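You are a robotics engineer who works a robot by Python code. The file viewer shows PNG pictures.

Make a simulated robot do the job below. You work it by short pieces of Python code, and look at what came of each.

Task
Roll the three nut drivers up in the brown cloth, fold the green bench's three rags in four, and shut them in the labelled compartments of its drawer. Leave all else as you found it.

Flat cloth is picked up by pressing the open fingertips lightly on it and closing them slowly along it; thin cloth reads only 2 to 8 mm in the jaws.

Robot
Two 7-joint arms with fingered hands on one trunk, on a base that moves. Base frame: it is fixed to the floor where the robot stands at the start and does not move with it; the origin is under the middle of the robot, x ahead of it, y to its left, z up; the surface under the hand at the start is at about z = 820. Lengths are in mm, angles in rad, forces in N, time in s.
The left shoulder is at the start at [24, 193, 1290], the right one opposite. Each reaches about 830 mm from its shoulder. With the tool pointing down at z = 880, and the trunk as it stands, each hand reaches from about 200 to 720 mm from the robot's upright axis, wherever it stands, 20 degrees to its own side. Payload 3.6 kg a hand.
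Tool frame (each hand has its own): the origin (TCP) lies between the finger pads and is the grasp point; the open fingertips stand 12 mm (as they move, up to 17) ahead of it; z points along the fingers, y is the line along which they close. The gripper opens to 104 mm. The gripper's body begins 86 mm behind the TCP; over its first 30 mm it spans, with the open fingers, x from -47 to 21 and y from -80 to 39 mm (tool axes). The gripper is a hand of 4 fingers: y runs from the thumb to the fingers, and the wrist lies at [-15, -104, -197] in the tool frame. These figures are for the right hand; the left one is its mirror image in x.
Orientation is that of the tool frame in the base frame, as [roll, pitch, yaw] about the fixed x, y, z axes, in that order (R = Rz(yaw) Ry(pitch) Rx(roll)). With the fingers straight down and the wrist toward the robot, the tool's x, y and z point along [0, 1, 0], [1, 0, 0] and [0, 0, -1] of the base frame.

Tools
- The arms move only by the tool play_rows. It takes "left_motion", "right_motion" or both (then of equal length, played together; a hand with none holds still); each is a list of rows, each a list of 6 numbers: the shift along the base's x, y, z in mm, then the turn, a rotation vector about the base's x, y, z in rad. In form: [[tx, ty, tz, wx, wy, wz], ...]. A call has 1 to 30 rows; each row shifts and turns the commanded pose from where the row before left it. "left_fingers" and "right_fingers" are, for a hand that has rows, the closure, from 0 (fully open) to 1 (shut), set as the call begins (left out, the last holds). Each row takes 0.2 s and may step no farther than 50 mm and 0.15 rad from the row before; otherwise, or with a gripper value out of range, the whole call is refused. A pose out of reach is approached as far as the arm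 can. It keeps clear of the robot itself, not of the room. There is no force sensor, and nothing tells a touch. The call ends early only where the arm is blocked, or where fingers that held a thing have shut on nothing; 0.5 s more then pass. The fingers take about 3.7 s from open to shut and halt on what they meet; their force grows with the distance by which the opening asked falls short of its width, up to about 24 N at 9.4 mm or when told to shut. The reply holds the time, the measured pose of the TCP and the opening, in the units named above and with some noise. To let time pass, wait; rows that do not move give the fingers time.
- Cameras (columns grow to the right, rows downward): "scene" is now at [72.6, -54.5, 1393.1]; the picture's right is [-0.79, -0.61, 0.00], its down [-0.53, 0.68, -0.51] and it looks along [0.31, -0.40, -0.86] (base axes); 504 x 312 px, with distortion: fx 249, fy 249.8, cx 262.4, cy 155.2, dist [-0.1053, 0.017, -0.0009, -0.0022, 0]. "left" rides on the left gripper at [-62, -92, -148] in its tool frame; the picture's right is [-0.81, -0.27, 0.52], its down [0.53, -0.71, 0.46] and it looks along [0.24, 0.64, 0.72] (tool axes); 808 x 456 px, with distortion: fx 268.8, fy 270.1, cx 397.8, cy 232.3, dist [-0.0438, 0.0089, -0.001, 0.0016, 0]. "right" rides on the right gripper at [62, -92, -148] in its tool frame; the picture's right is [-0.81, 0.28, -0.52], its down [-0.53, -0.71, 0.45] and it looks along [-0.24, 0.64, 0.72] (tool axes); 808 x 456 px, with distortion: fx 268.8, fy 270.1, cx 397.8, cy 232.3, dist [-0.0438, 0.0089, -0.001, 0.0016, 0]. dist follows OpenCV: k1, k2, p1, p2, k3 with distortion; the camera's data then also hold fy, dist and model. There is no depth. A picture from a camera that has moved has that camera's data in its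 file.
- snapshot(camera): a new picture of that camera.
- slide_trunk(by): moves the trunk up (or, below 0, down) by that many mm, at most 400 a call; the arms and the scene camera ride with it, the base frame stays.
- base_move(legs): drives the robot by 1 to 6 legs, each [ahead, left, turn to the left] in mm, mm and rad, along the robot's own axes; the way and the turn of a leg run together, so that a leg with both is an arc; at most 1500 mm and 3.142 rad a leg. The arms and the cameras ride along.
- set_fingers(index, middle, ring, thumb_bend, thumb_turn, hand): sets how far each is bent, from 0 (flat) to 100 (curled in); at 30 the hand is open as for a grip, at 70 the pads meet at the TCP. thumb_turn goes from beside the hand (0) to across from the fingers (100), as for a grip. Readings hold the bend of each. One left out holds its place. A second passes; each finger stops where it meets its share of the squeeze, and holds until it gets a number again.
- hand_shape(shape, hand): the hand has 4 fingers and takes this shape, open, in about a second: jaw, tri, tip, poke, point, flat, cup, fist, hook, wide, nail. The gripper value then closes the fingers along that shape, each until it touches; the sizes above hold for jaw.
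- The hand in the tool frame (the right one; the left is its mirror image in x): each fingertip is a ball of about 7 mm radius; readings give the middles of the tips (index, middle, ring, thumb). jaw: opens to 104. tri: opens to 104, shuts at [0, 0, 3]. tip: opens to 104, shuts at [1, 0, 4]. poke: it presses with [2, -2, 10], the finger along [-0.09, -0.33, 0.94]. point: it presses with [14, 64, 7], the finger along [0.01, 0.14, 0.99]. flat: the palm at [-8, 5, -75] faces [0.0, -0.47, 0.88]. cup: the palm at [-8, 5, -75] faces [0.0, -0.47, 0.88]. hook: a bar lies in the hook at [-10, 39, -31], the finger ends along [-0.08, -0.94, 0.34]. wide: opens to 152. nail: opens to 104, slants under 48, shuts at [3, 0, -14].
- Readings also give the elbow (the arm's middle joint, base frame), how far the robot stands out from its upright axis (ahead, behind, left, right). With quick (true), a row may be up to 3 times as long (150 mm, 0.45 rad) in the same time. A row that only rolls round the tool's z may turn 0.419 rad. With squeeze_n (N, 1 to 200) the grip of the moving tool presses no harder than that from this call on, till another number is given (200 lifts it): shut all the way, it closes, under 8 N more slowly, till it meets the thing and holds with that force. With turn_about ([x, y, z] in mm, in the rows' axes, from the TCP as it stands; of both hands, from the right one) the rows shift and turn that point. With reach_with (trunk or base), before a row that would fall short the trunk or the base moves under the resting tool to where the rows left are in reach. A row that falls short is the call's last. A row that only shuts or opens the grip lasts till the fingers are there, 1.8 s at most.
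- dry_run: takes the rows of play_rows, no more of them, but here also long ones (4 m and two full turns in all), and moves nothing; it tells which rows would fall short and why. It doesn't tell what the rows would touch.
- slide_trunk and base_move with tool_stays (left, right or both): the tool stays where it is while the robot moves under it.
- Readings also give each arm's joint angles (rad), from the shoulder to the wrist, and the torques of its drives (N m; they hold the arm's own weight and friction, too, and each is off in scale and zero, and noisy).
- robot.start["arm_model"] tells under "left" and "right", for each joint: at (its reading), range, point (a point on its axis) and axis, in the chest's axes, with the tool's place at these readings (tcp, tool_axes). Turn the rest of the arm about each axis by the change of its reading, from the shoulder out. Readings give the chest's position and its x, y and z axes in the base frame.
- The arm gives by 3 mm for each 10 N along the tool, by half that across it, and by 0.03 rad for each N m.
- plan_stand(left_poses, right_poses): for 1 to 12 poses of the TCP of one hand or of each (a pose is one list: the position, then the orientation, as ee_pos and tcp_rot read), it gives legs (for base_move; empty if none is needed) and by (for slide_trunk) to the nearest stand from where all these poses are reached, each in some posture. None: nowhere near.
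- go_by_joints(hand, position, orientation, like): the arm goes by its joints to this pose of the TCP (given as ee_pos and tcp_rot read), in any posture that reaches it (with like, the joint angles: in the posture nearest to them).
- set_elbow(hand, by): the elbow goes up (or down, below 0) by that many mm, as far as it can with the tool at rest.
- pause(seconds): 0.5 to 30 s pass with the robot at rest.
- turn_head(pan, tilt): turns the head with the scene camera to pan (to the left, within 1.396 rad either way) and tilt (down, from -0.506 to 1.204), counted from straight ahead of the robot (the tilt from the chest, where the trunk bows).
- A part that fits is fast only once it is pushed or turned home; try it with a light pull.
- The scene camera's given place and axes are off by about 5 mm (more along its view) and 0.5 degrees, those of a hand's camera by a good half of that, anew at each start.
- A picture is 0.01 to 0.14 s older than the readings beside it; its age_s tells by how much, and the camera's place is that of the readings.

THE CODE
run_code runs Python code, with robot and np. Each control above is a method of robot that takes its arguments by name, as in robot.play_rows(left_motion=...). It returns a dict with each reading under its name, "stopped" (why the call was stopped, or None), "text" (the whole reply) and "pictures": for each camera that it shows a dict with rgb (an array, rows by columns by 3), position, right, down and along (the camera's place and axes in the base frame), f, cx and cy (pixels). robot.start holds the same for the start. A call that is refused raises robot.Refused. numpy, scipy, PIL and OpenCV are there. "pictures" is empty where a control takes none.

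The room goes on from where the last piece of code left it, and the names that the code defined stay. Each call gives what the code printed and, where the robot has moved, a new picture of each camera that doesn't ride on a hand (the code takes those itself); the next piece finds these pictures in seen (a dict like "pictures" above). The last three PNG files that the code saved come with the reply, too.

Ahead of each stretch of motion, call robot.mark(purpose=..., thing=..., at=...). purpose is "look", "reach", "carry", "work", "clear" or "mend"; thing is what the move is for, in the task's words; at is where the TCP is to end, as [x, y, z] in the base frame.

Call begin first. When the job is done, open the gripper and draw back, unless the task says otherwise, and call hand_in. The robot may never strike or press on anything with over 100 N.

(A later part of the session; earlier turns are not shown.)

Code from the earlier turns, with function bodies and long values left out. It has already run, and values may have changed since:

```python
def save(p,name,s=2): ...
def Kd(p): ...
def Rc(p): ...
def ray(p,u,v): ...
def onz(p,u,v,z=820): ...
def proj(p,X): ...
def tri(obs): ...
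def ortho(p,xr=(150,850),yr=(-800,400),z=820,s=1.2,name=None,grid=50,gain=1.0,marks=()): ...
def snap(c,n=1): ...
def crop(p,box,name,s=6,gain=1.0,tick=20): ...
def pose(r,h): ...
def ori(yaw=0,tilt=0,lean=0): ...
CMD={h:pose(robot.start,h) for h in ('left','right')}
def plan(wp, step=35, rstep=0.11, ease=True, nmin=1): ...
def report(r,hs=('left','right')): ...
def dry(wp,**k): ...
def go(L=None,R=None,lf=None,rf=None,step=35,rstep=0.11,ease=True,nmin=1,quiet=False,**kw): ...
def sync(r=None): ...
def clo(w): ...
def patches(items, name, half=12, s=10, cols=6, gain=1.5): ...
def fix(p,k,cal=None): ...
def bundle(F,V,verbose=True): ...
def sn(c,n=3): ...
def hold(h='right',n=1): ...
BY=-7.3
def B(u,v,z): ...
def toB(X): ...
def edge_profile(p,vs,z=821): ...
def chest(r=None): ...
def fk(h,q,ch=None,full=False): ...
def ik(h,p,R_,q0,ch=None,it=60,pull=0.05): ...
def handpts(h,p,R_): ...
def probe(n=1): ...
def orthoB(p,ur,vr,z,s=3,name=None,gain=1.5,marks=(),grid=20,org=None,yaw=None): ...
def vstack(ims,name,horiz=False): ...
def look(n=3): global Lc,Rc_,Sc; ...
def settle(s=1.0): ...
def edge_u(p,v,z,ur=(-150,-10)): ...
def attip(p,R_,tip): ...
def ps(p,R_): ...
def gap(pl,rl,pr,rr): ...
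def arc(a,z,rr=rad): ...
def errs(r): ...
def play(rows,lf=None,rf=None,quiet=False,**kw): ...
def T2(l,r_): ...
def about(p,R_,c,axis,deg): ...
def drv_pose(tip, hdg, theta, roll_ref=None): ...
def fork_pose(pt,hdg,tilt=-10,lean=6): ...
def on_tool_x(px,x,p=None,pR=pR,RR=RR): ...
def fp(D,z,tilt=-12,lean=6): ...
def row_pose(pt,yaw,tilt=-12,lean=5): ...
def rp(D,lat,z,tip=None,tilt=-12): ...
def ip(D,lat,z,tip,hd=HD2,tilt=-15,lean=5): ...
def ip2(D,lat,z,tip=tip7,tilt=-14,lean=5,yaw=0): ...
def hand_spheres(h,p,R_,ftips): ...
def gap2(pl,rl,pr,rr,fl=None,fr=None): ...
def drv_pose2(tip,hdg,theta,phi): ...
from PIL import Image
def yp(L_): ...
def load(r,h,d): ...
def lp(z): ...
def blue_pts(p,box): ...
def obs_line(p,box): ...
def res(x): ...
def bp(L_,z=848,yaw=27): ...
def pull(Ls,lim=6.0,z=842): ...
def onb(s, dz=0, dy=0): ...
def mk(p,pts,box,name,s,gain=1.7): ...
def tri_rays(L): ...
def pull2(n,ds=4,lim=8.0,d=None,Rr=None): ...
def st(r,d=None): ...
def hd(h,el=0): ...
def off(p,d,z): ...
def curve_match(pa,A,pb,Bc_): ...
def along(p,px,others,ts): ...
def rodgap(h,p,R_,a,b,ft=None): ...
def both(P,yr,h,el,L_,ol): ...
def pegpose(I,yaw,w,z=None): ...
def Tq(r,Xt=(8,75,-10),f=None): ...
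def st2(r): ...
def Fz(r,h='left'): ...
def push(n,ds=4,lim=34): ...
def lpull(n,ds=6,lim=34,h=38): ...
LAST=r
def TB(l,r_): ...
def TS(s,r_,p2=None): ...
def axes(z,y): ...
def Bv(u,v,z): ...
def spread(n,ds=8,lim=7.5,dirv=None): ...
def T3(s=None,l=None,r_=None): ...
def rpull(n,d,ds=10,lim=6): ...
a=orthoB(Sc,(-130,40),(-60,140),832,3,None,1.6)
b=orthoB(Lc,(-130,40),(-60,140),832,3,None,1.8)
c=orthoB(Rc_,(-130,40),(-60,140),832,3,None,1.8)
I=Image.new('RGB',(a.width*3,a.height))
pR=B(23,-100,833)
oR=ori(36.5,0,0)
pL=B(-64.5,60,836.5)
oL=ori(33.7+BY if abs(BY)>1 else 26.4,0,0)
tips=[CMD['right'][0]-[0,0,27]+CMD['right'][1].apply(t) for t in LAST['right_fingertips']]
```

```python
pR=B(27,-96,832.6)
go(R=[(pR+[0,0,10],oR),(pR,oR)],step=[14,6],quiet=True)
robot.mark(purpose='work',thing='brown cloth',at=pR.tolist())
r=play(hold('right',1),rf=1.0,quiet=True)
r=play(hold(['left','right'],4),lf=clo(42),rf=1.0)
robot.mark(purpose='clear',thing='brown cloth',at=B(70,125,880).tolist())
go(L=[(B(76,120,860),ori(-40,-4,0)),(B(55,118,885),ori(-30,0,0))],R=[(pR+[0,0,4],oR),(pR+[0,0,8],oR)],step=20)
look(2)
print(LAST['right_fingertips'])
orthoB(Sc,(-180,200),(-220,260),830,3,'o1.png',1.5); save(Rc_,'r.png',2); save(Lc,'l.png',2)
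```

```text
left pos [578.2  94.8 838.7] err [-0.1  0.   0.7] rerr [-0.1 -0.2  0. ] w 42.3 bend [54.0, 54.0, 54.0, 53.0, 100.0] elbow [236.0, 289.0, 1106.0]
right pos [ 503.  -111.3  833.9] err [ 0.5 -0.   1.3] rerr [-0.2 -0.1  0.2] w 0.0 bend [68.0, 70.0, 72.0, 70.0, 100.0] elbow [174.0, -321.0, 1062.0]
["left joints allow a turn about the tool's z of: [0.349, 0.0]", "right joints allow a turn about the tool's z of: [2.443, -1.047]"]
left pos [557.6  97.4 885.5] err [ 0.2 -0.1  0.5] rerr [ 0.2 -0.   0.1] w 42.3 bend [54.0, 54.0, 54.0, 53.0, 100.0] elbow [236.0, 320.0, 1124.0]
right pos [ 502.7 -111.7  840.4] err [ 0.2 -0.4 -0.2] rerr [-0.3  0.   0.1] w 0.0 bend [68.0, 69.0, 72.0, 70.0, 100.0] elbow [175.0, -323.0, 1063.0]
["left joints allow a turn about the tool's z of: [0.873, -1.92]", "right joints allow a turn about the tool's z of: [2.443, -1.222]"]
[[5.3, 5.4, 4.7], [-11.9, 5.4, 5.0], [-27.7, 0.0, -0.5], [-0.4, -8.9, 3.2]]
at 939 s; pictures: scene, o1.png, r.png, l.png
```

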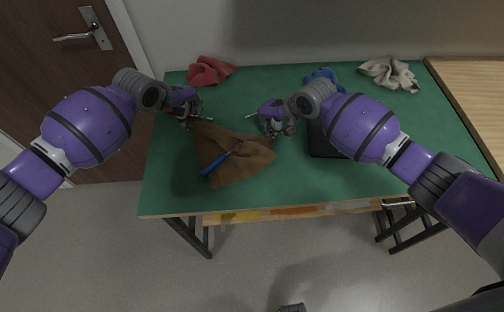

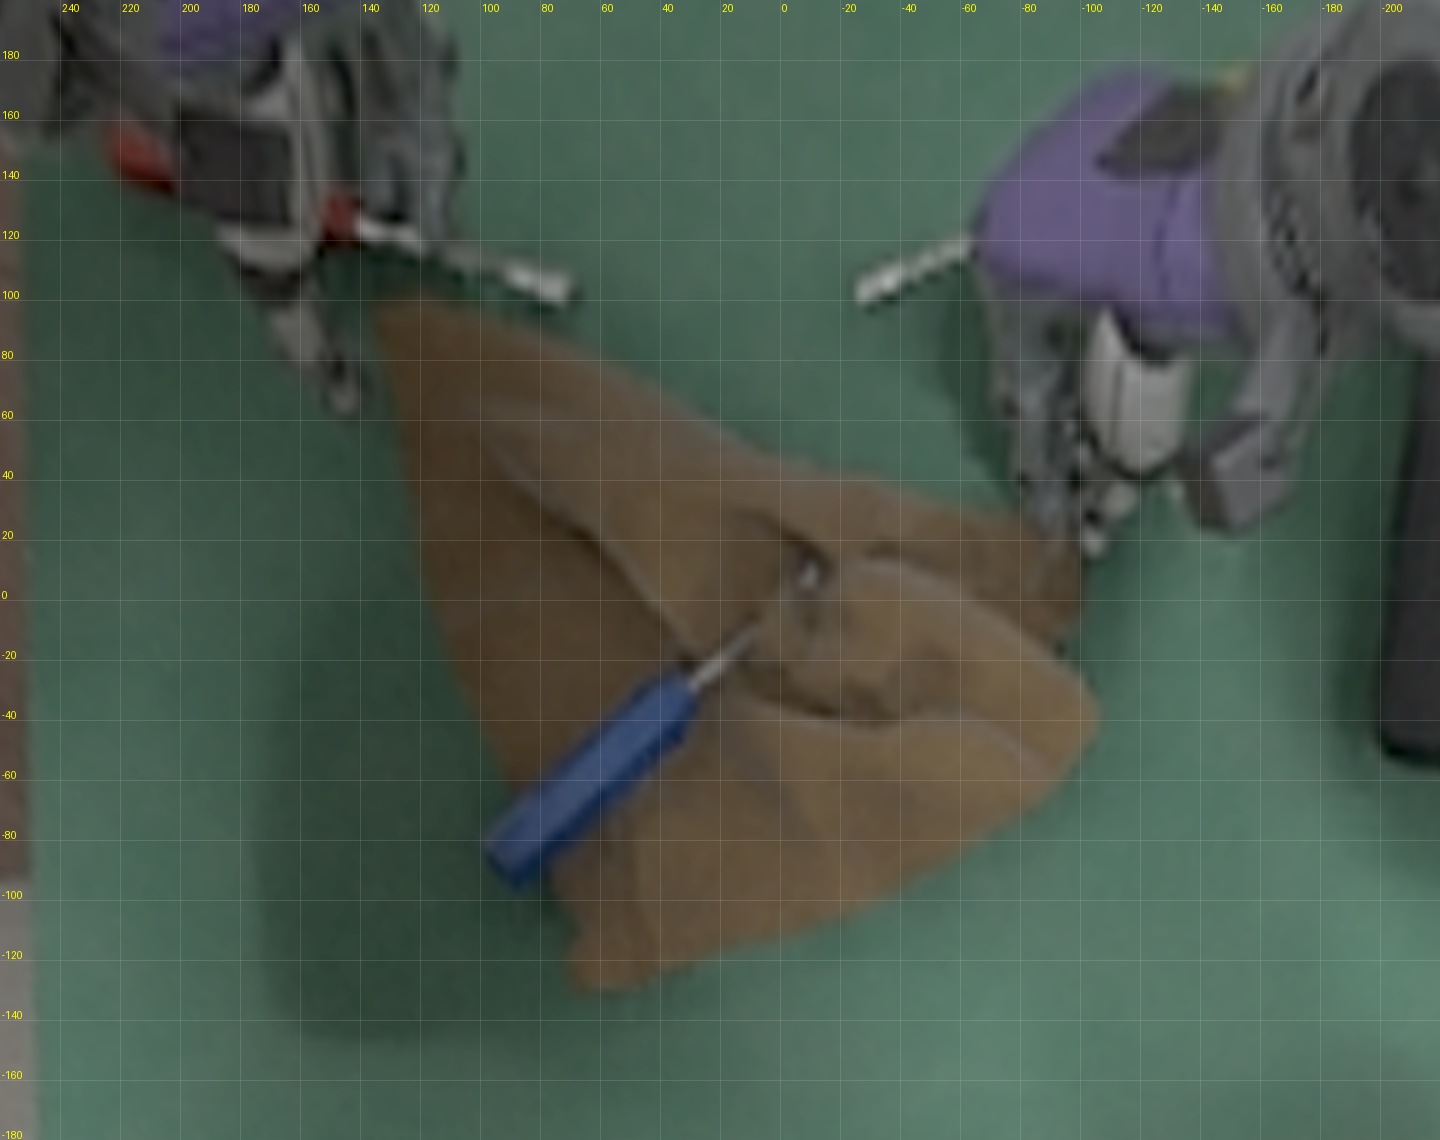

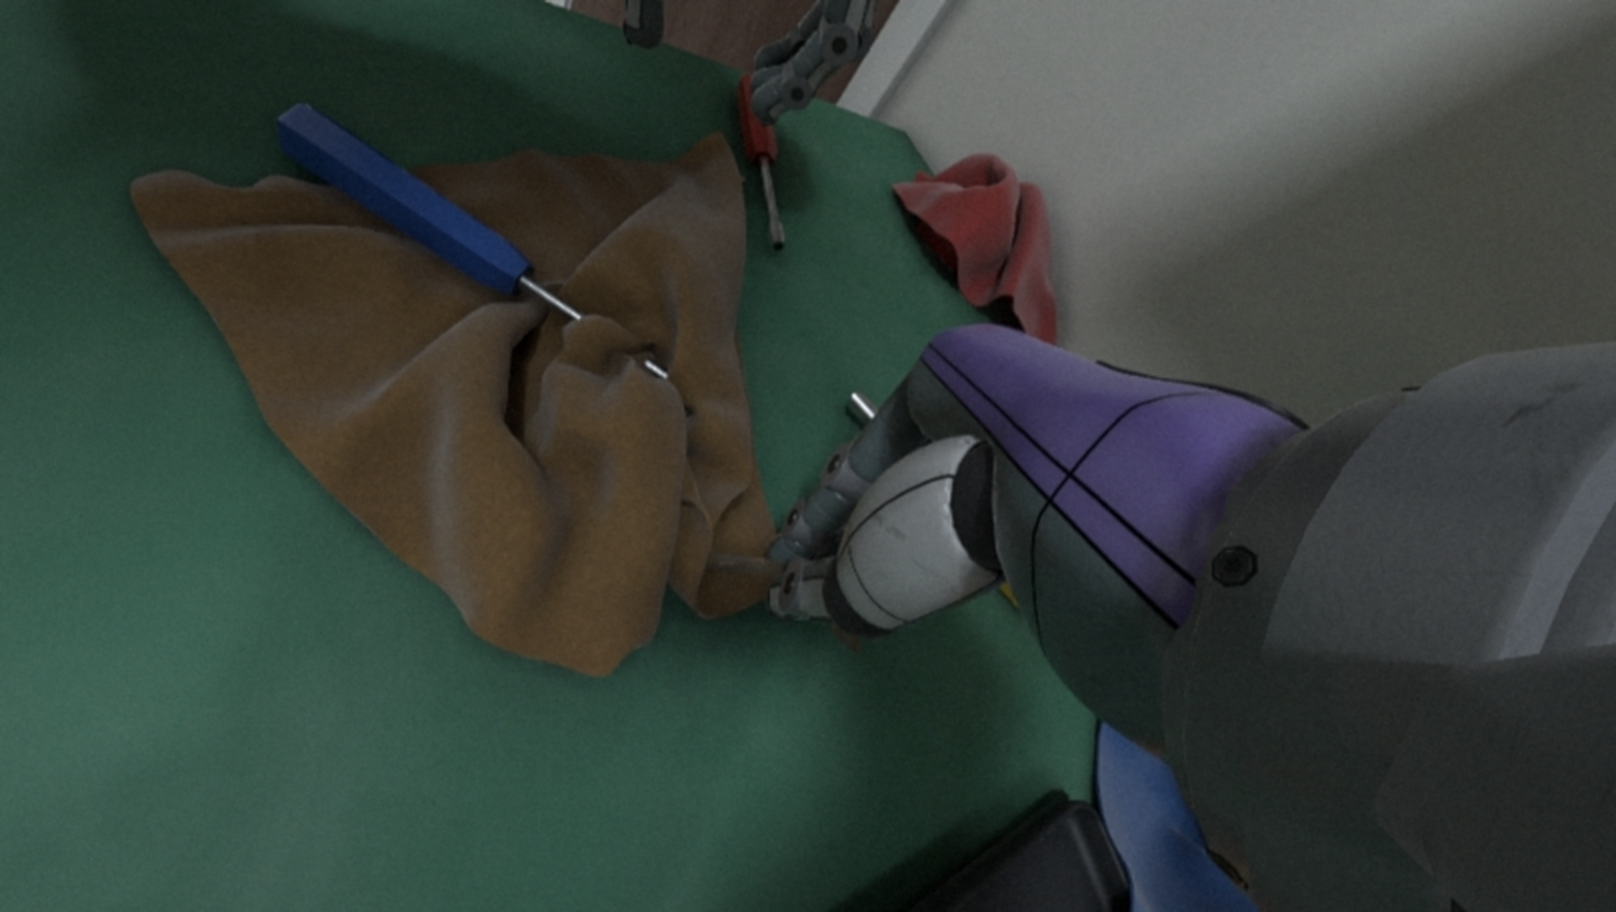

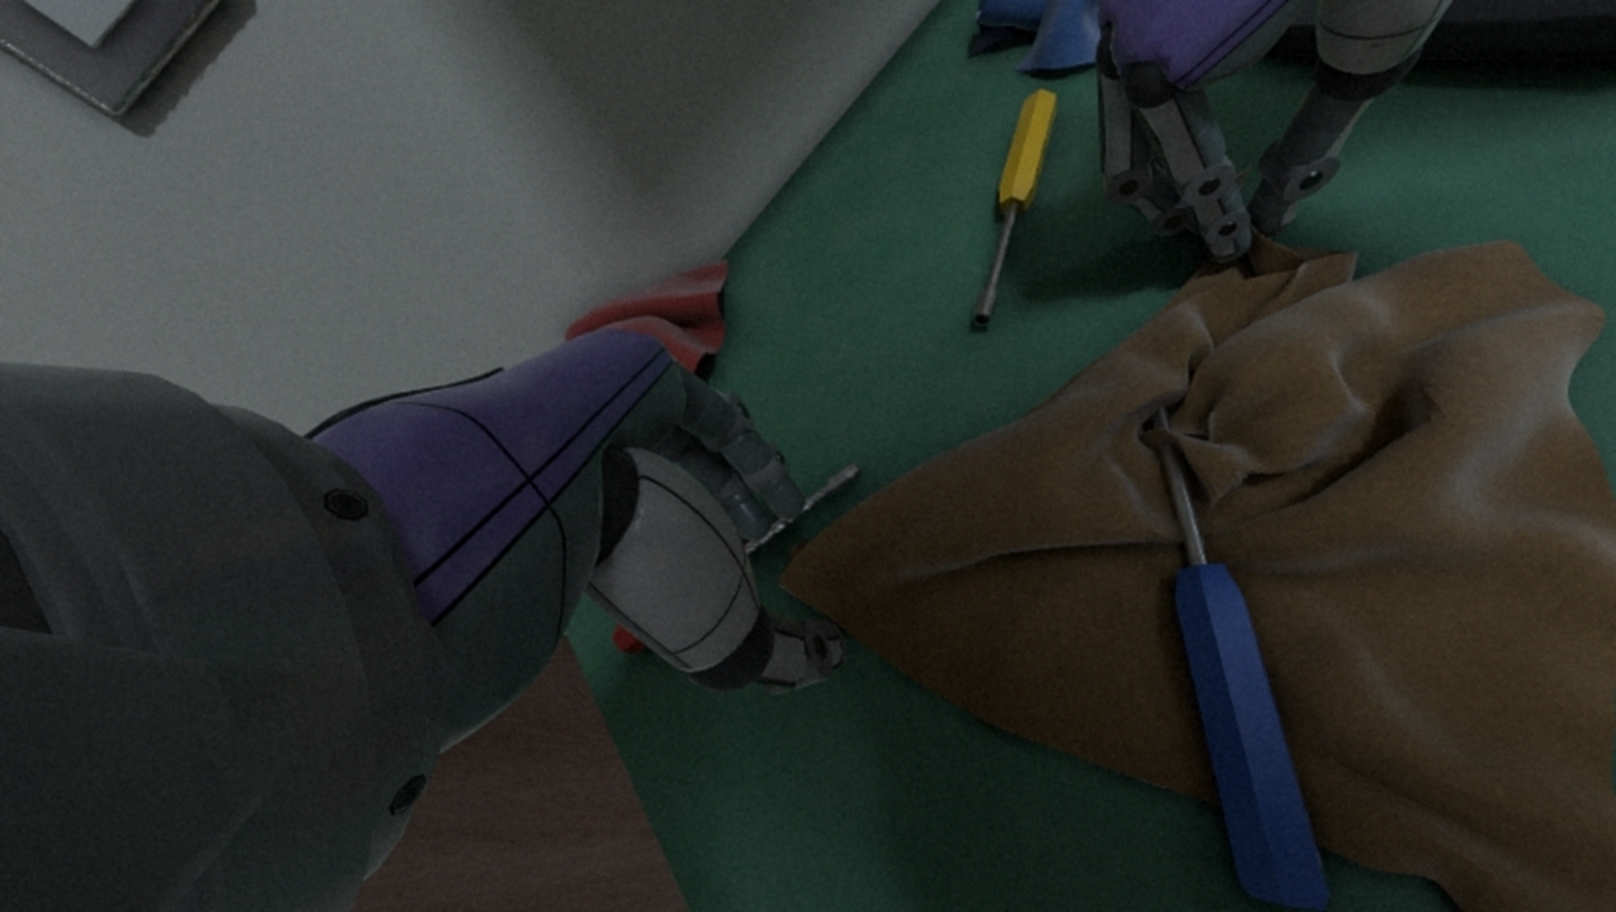

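```python
print(T3(None,(603,283),(262,140)), T3(None,(643,447),(146,59)))
pL=B(-60,62.5,836); oL=ori(33,0,0)
print(gap2(pL,oL,*CMD['right']),gap2(pL+[0,0,25],oL,*CMD['right']))
wp=[(B(0,95,888),ori(0,0,0)),(pL+[0,0,26],oL)]
dry({'left':wp+[(pL,oL)]})
robot.mark(purpose='reach',thing='blue nut driver',at=pL.tolist())
go(L=wp,lf=clo(31),step=30)
look(2)
tips=[CMD['left'][0]-[0,0,26]+CMD['left'][1].apply(t) for t in LAST['left_fingertips']]
orthoB(Lc,(-130,40),(-40,140),831,5,'o2.png',1.8,marks=[np.r_[t[:2],831] for t in tips]);orthoB(Rc_,(-130,40),(-40,140),831,5,'o3.png',1.8,marks=[np.r_[t[:2],831] for t in tips])
```

```text
(array([-32.,  30., 833.]), array([0.3, 0.3]), 134) (array([-89.,  94., 834.]), array([1.1, 1.1]), 155)
(np.float64(27.2), 28, 28) (np.float64(29.9), 28, 28)
dry 13 every row is in reach
left fingertips at the last pose, as now bent (base frame): [[463.0, 67.0, 833.0], [454.0, 82.0, 833.0], [445.0, 96.0, 837.0], [412.0, 41.0, 834.0]]
left pos [436.5  57.5 861.8] err [ 0.2  0.5 -0.2] rerr [0.1 0.2 0.3] w 31.4 bend [58.0, 59.0, 58.0, 58.0, 100.0] elbow [184.0, 255.0, 1043.0]
["left joints allow a turn about the tool's z of: [3.491, -1.047]"]
at 942 s; pictures: scene, o2.png, o3.png
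```

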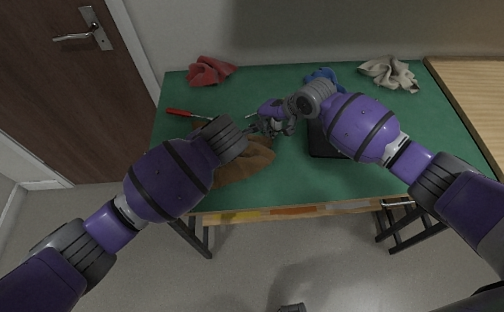

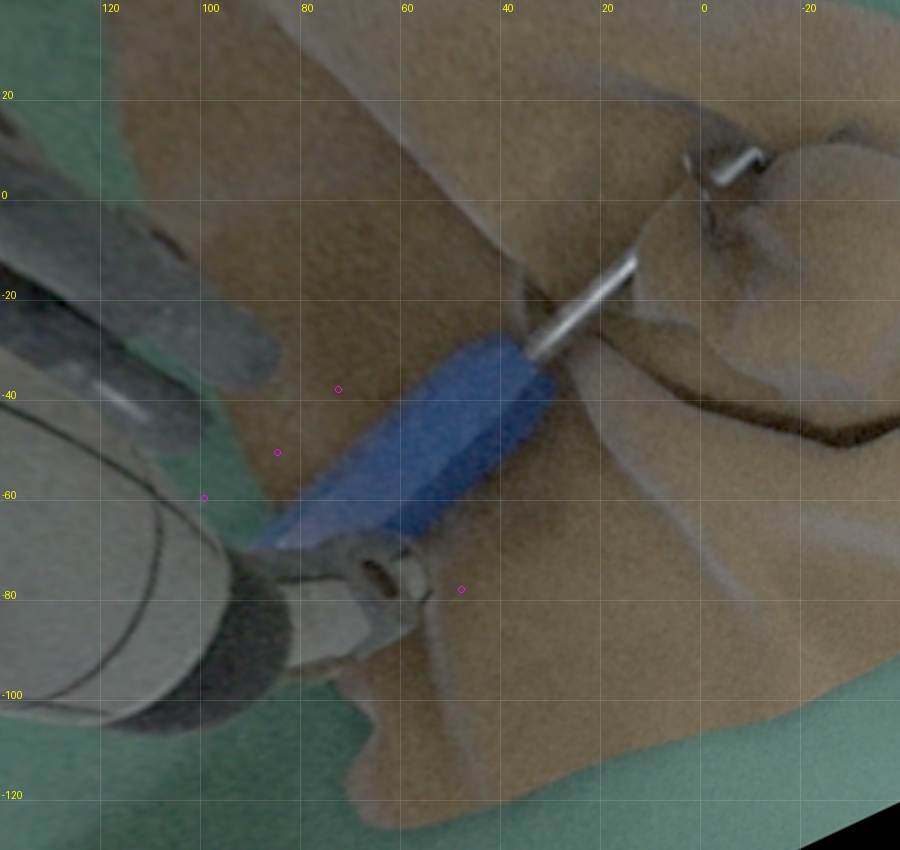

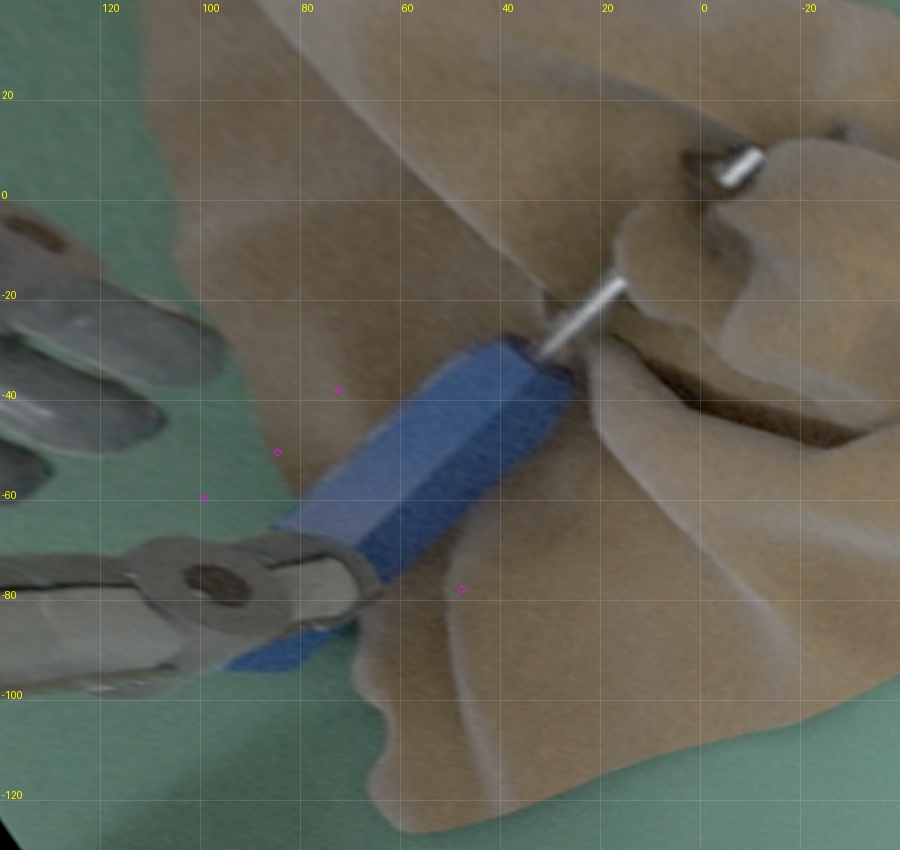

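```python
pL=B(-60.5,62,836)
go(L=[(pL+[0,0,8],oL),(pL,oL)],step=[12,6],quiet=True)
r=play(hold('left',2),lf=1.0,squeeze_n=14)
print(LAST['left_fingertips'])
robot.mark(purpose='work',thing='brown cloth',at=B(62,-128,845).tolist())
# swing about the stitches near (-2,0), feeding it forward a little
L=[(B(-52,64,843),ori(24,0,0)),(B(-34,62,844),ori(8,0,0))]
R=[(B(42,-110,845),oR),(B(56,-122,847),ori(34,-4,0))]
print([gap2(*a,*b) for a,b in zip(L,R)])
go(L=L,R=R,step=10,rstep=0.08)
look(2)
print(LAST['right_fingertips'])
orthoB(Sc,(-180,200),(-220,260),830,3,'o1.png',1.5); save(Rc_,'r.png',2); save(Lc,'l.png',2)
```

```text
left pos [435.9  56.7 836.3] err [0.1 0.1 0.3] rerr [0.  0.1 0.2] w 13.7 bend [66.0, 67.0, 69.0, 63.0, 100.0] elbow [181.0, 253.0, 1039.0]
["left joints allow a turn about the tool's z of: [3.142, -1.745]"]
[[-4.8, 13.2, 3.6], [11.1, 11.5, 3.0], [27.7, 8.9, -0.1], [-1.4, -16.7, 3.6]]
[(np.float64(53.3), 28, 28), (np.float64(84.8), 28, 28)]
left pos [461.9  53.  844.3] err [-0.2 -0.2  0.3] rerr [0.2 0.4 0.2] w 13.4 bend [65.0, 67.0, 69.0, 63.0, 100.0] elbow [191.0, 289.0, 1059.0]
right pos [ 528.7 -141.4  846.3] err [ 0.8 -0.7 -0.7] rerr [-0.3 -0.1 -0. ] w 0.0 bend [68.0, 69.0, 72.0, 70.0, 100.0] elbow [174.0, -332.0, 1068.0]
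["left joints allow a turn about the tool's z of: [2.443, -1.745]", "right joints allow a turn about the tool's z of: [1.571, -1.047]"]
[[5.3, 5.4, 4.7], [-11.9, 6.8, 4.5], [-28.5, -0.2, 1.7], [-0.4, -8.9, 3.2]]
at 947 s; pictures: scene, o1.png, r.png, l.png
```

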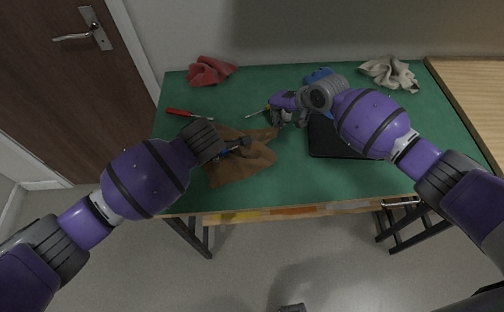

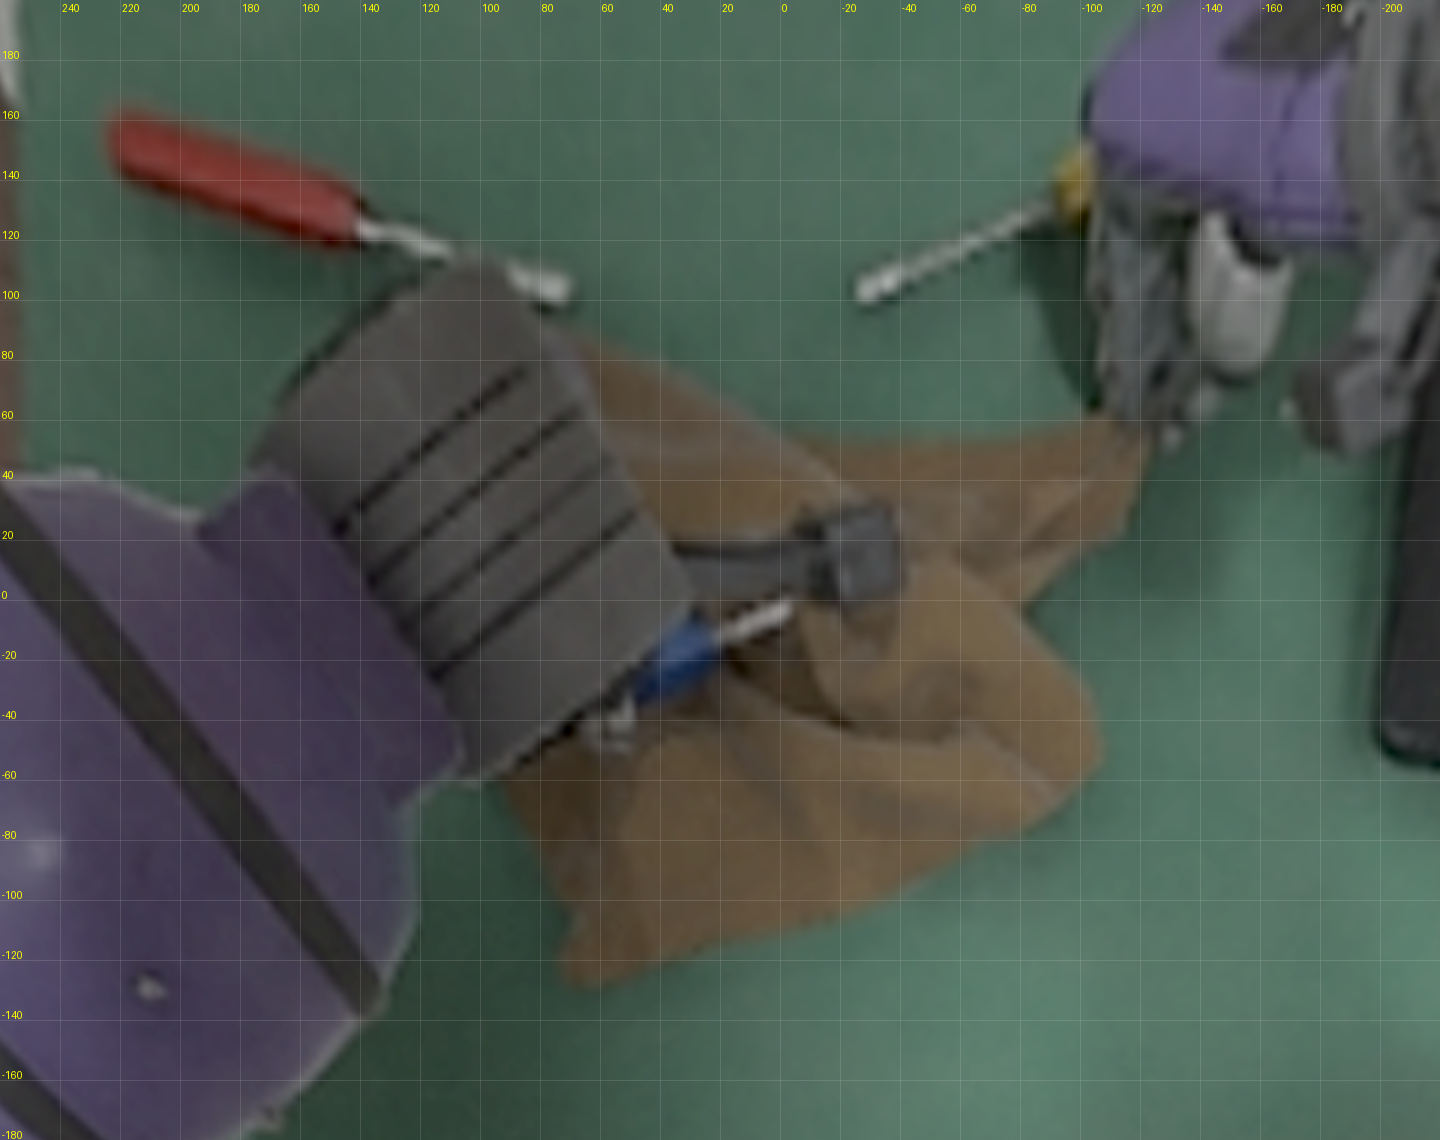

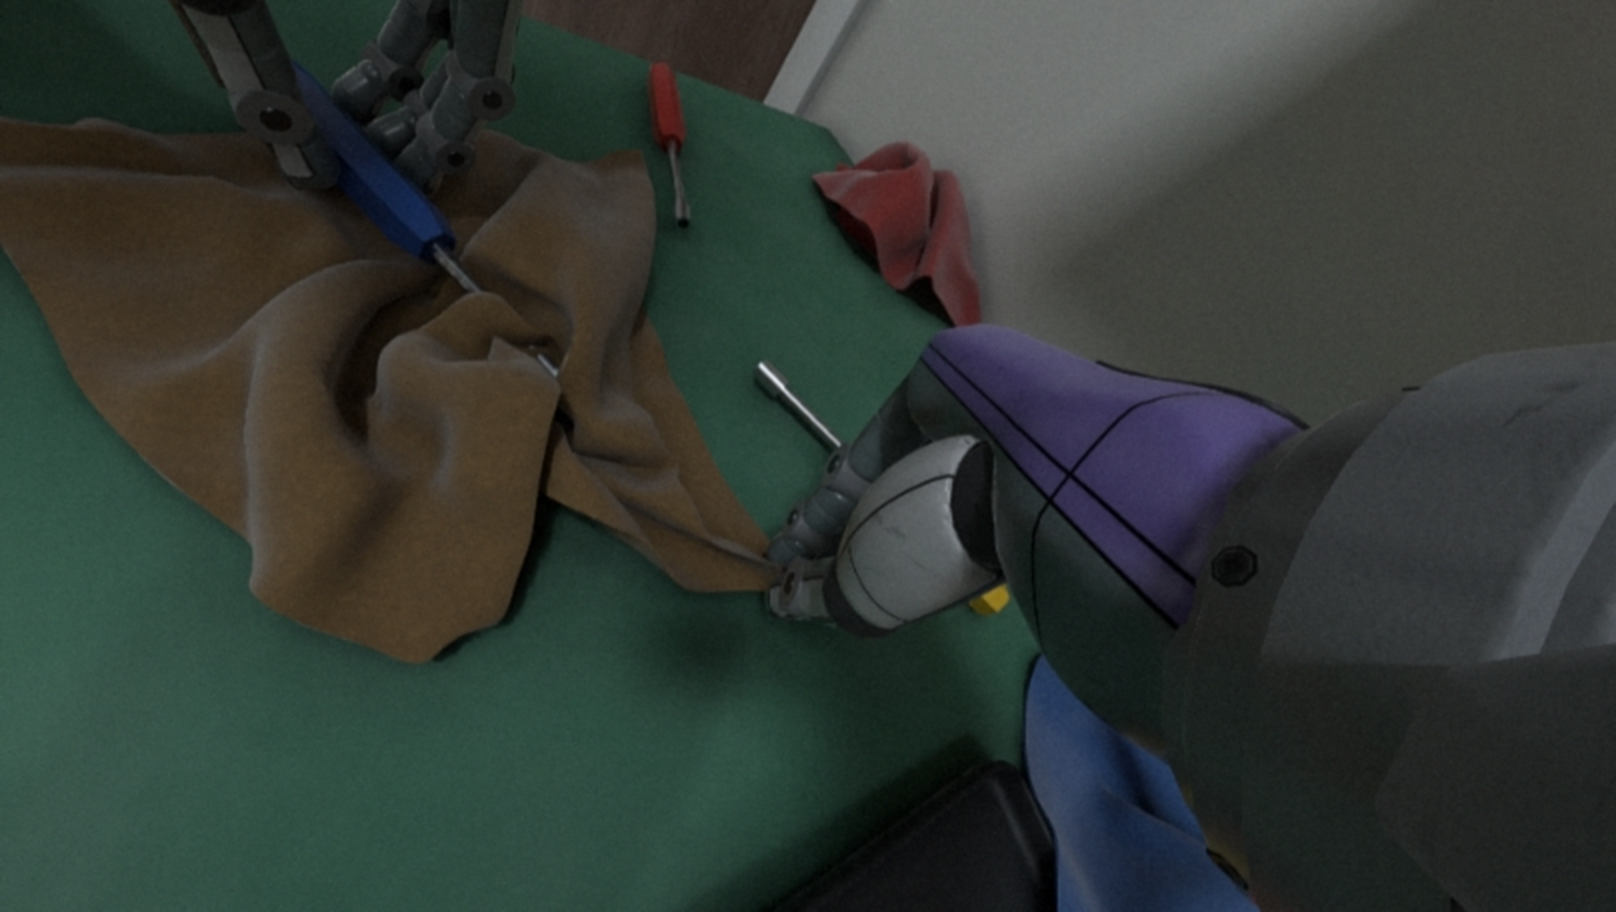

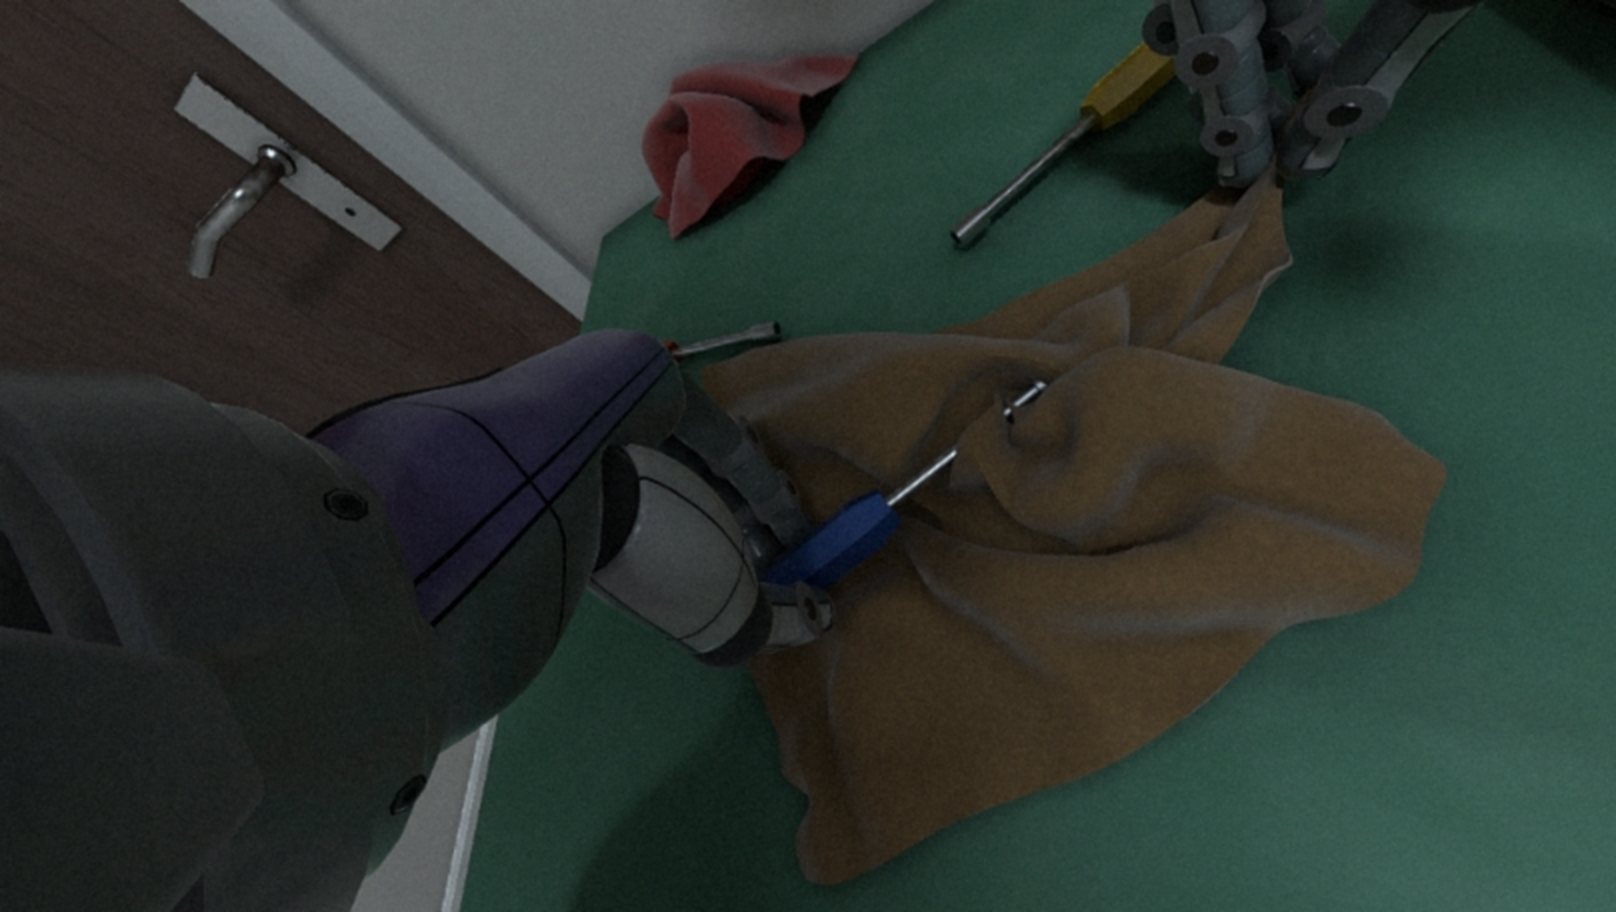

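```python
go(L=[(B(-32,58,845),ori(-2,0,0)),(B(-30,52,845),ori(-11,0,0))],R=[(B(64,-128,847),ori(34,-6,0)),(B(70,-133,847),ori(34,-8,0))],step=8,rstep=0.06)
d=Bv(0.75,-0.66,0); d/=np.linalg.norm(d)
rpull(3,d,9,4)
look(2)
print(LAST['right_fingertips'])
orthoB(Sc,(-180,200),(-220,260),825,3,'o1.png',1.5); save(Rc_,'r.png',2); save(Lc,'l.png',2)
```

```text
left pos [465.2  42.7 845.3] err [ 0.4 -0.1  0.3] rerr [0.  0.2 0.2] w 13.4 bend [64.0, 67.0, 70.0, 63.0, 100.0] elbow [198.0, 310.0, 1076.0]
right pos [ 540.6 -154.1  847.3] err [ 0.2 -0.7  0.3] rerr [-0.4  0.1  0.2] w 0.0 bend [68.0, 69.0, 72.0, 70.0, 100.0] elbow [172.0, -337.0, 1070.0]
["left joints allow a turn about the tool's z of: [2.094, -2.094]", "right joints allow a turn about the tool's z of: [2.443, -1.047]"]
[  77. -139.  847.] D 219.2 err -0.4 [64.0, 67.0, 70.0, 63.0] [68.0, 69.0, 72.0, 70.0] None
[  84. -145.  847.] D 227.1 err 0.2 [63.0, 67.0, 70.0, 64.0] [68.0, 69.0, 72.0, 70.0] None
[  90. -151.  847.] D 234.6 err 1.2 [62.0, 67.0, 71.0, 64.0] [68.0, 69.0, 72.0, 70.0] None
[[4.0, 3.8, 5.4], [-11.9, 6.8, 4.5], [-28.4, 0.0, -0.2], [-0.4, -8.9, 3.2]]
at 953 s; pictures: scene, o1.png, r.png, l.png
```

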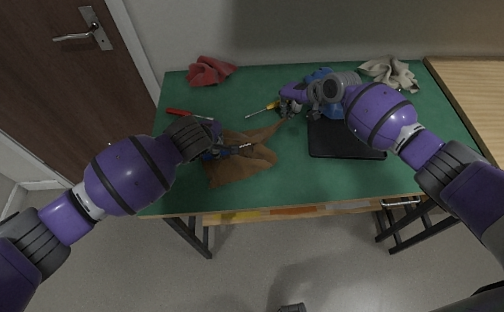

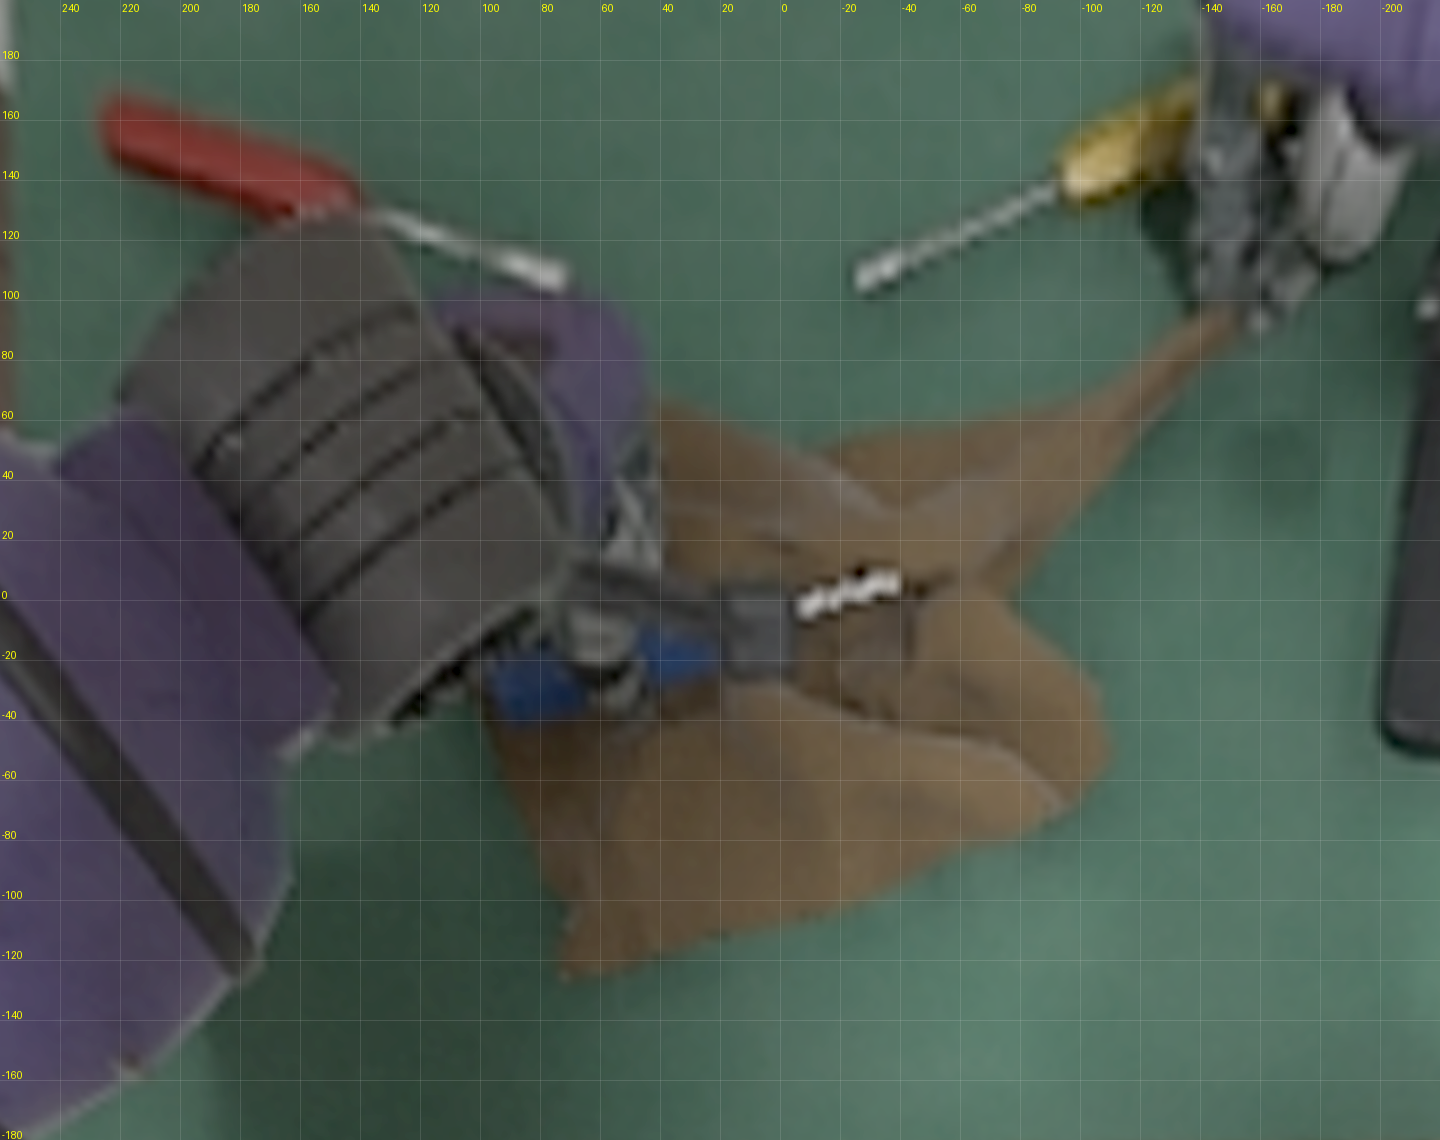

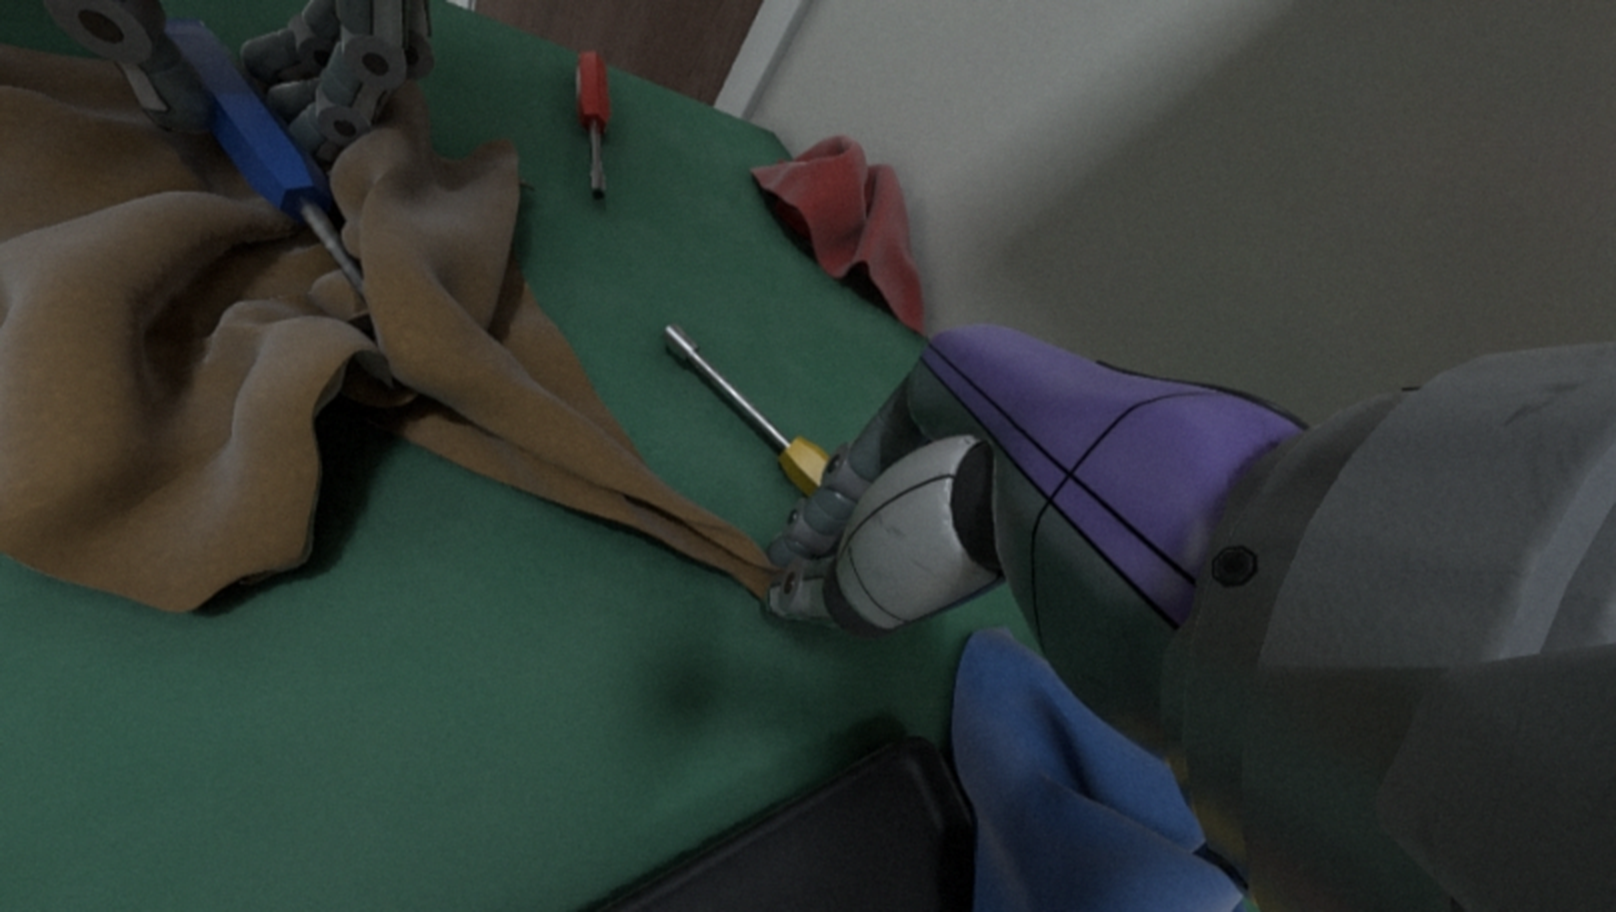

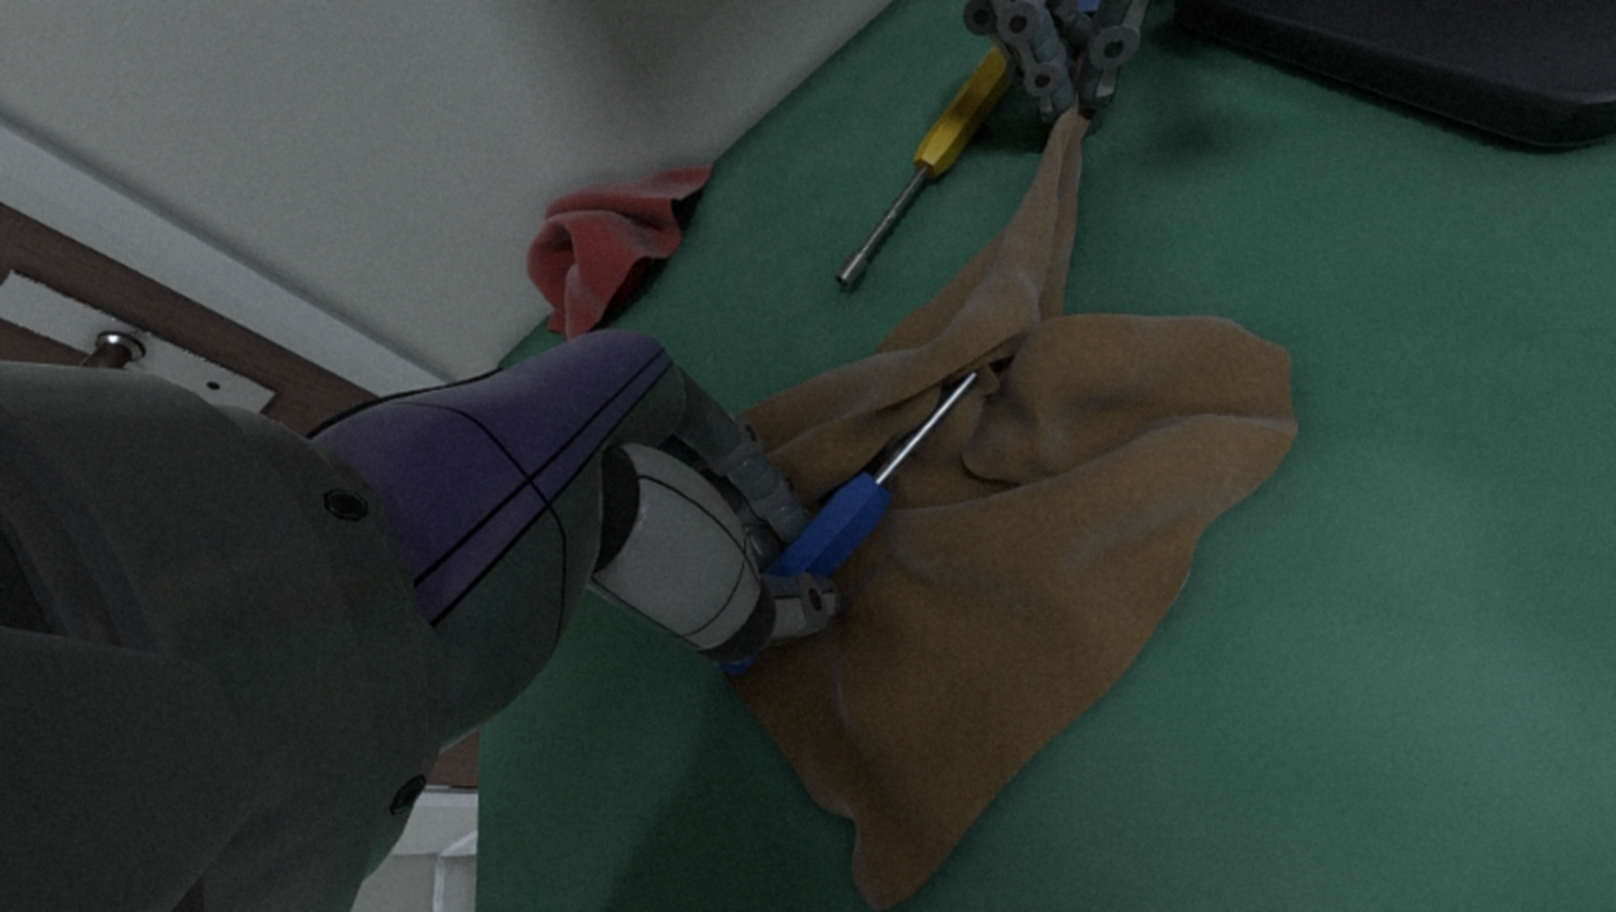

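```python
robot.mark(purpose='carry',thing='blue nut driver',at=B(-52,18,846).tolist())
L=[(B(-38,42,848),ori(-15,0,-6)),(B(-52,18,848),ori(-20,0,-7))]
R=[(B(82,-150,848),ori(34,-8,0)),(B(72,-150,848),ori(34,-8,0))]
print([gap2(*a,*b) for a,b in zip(L,R)])
go(L=L,R=R,step=8,rstep=0.05)
look(2)
print(LAST['right_fingertips'])
orthoB(Sc,(-180,200),(-220,260),825,3,'o1.png',1.5); save(Rc_,'r.png',2); save(Lc,'l.png',2)
```

```text
[(np.float64(164.4), 28, 28), (np.float64(155.4), 15, 15)]
left pos [438.4  11.7 847.8] err [-0.2 -0.2 -0.2] rerr [ 0.3 -0.   0.2] w 12.9 bend [62.0, 67.0, 71.0, 64.0, 100.0] elbow [191.0, 320.0, 1075.0]
right pos [ 541.1 -171.1  848. ] err [ 0.8 -0.6  0. ] rerr [-0.4  0.1  0.2] w 0.0 bend [68.0, 69.0, 72.0, 70.0, 100.0] elbow [169.0, -344.0, 1073.0]
["left joints allow a turn about the tool's z of: [2.094, -2.443]", "right joints allow a turn about the tool's z of: [2.443, -1.047]"]
[[4.0, 3.8, 5.4], [-11.9, 6.8, 4.5], [-28.4, 0.0, -0.2], [-0.4, -8.9, 3.2]]
at 956 s; pictures: scene, o1.png, r.png, l.png
```

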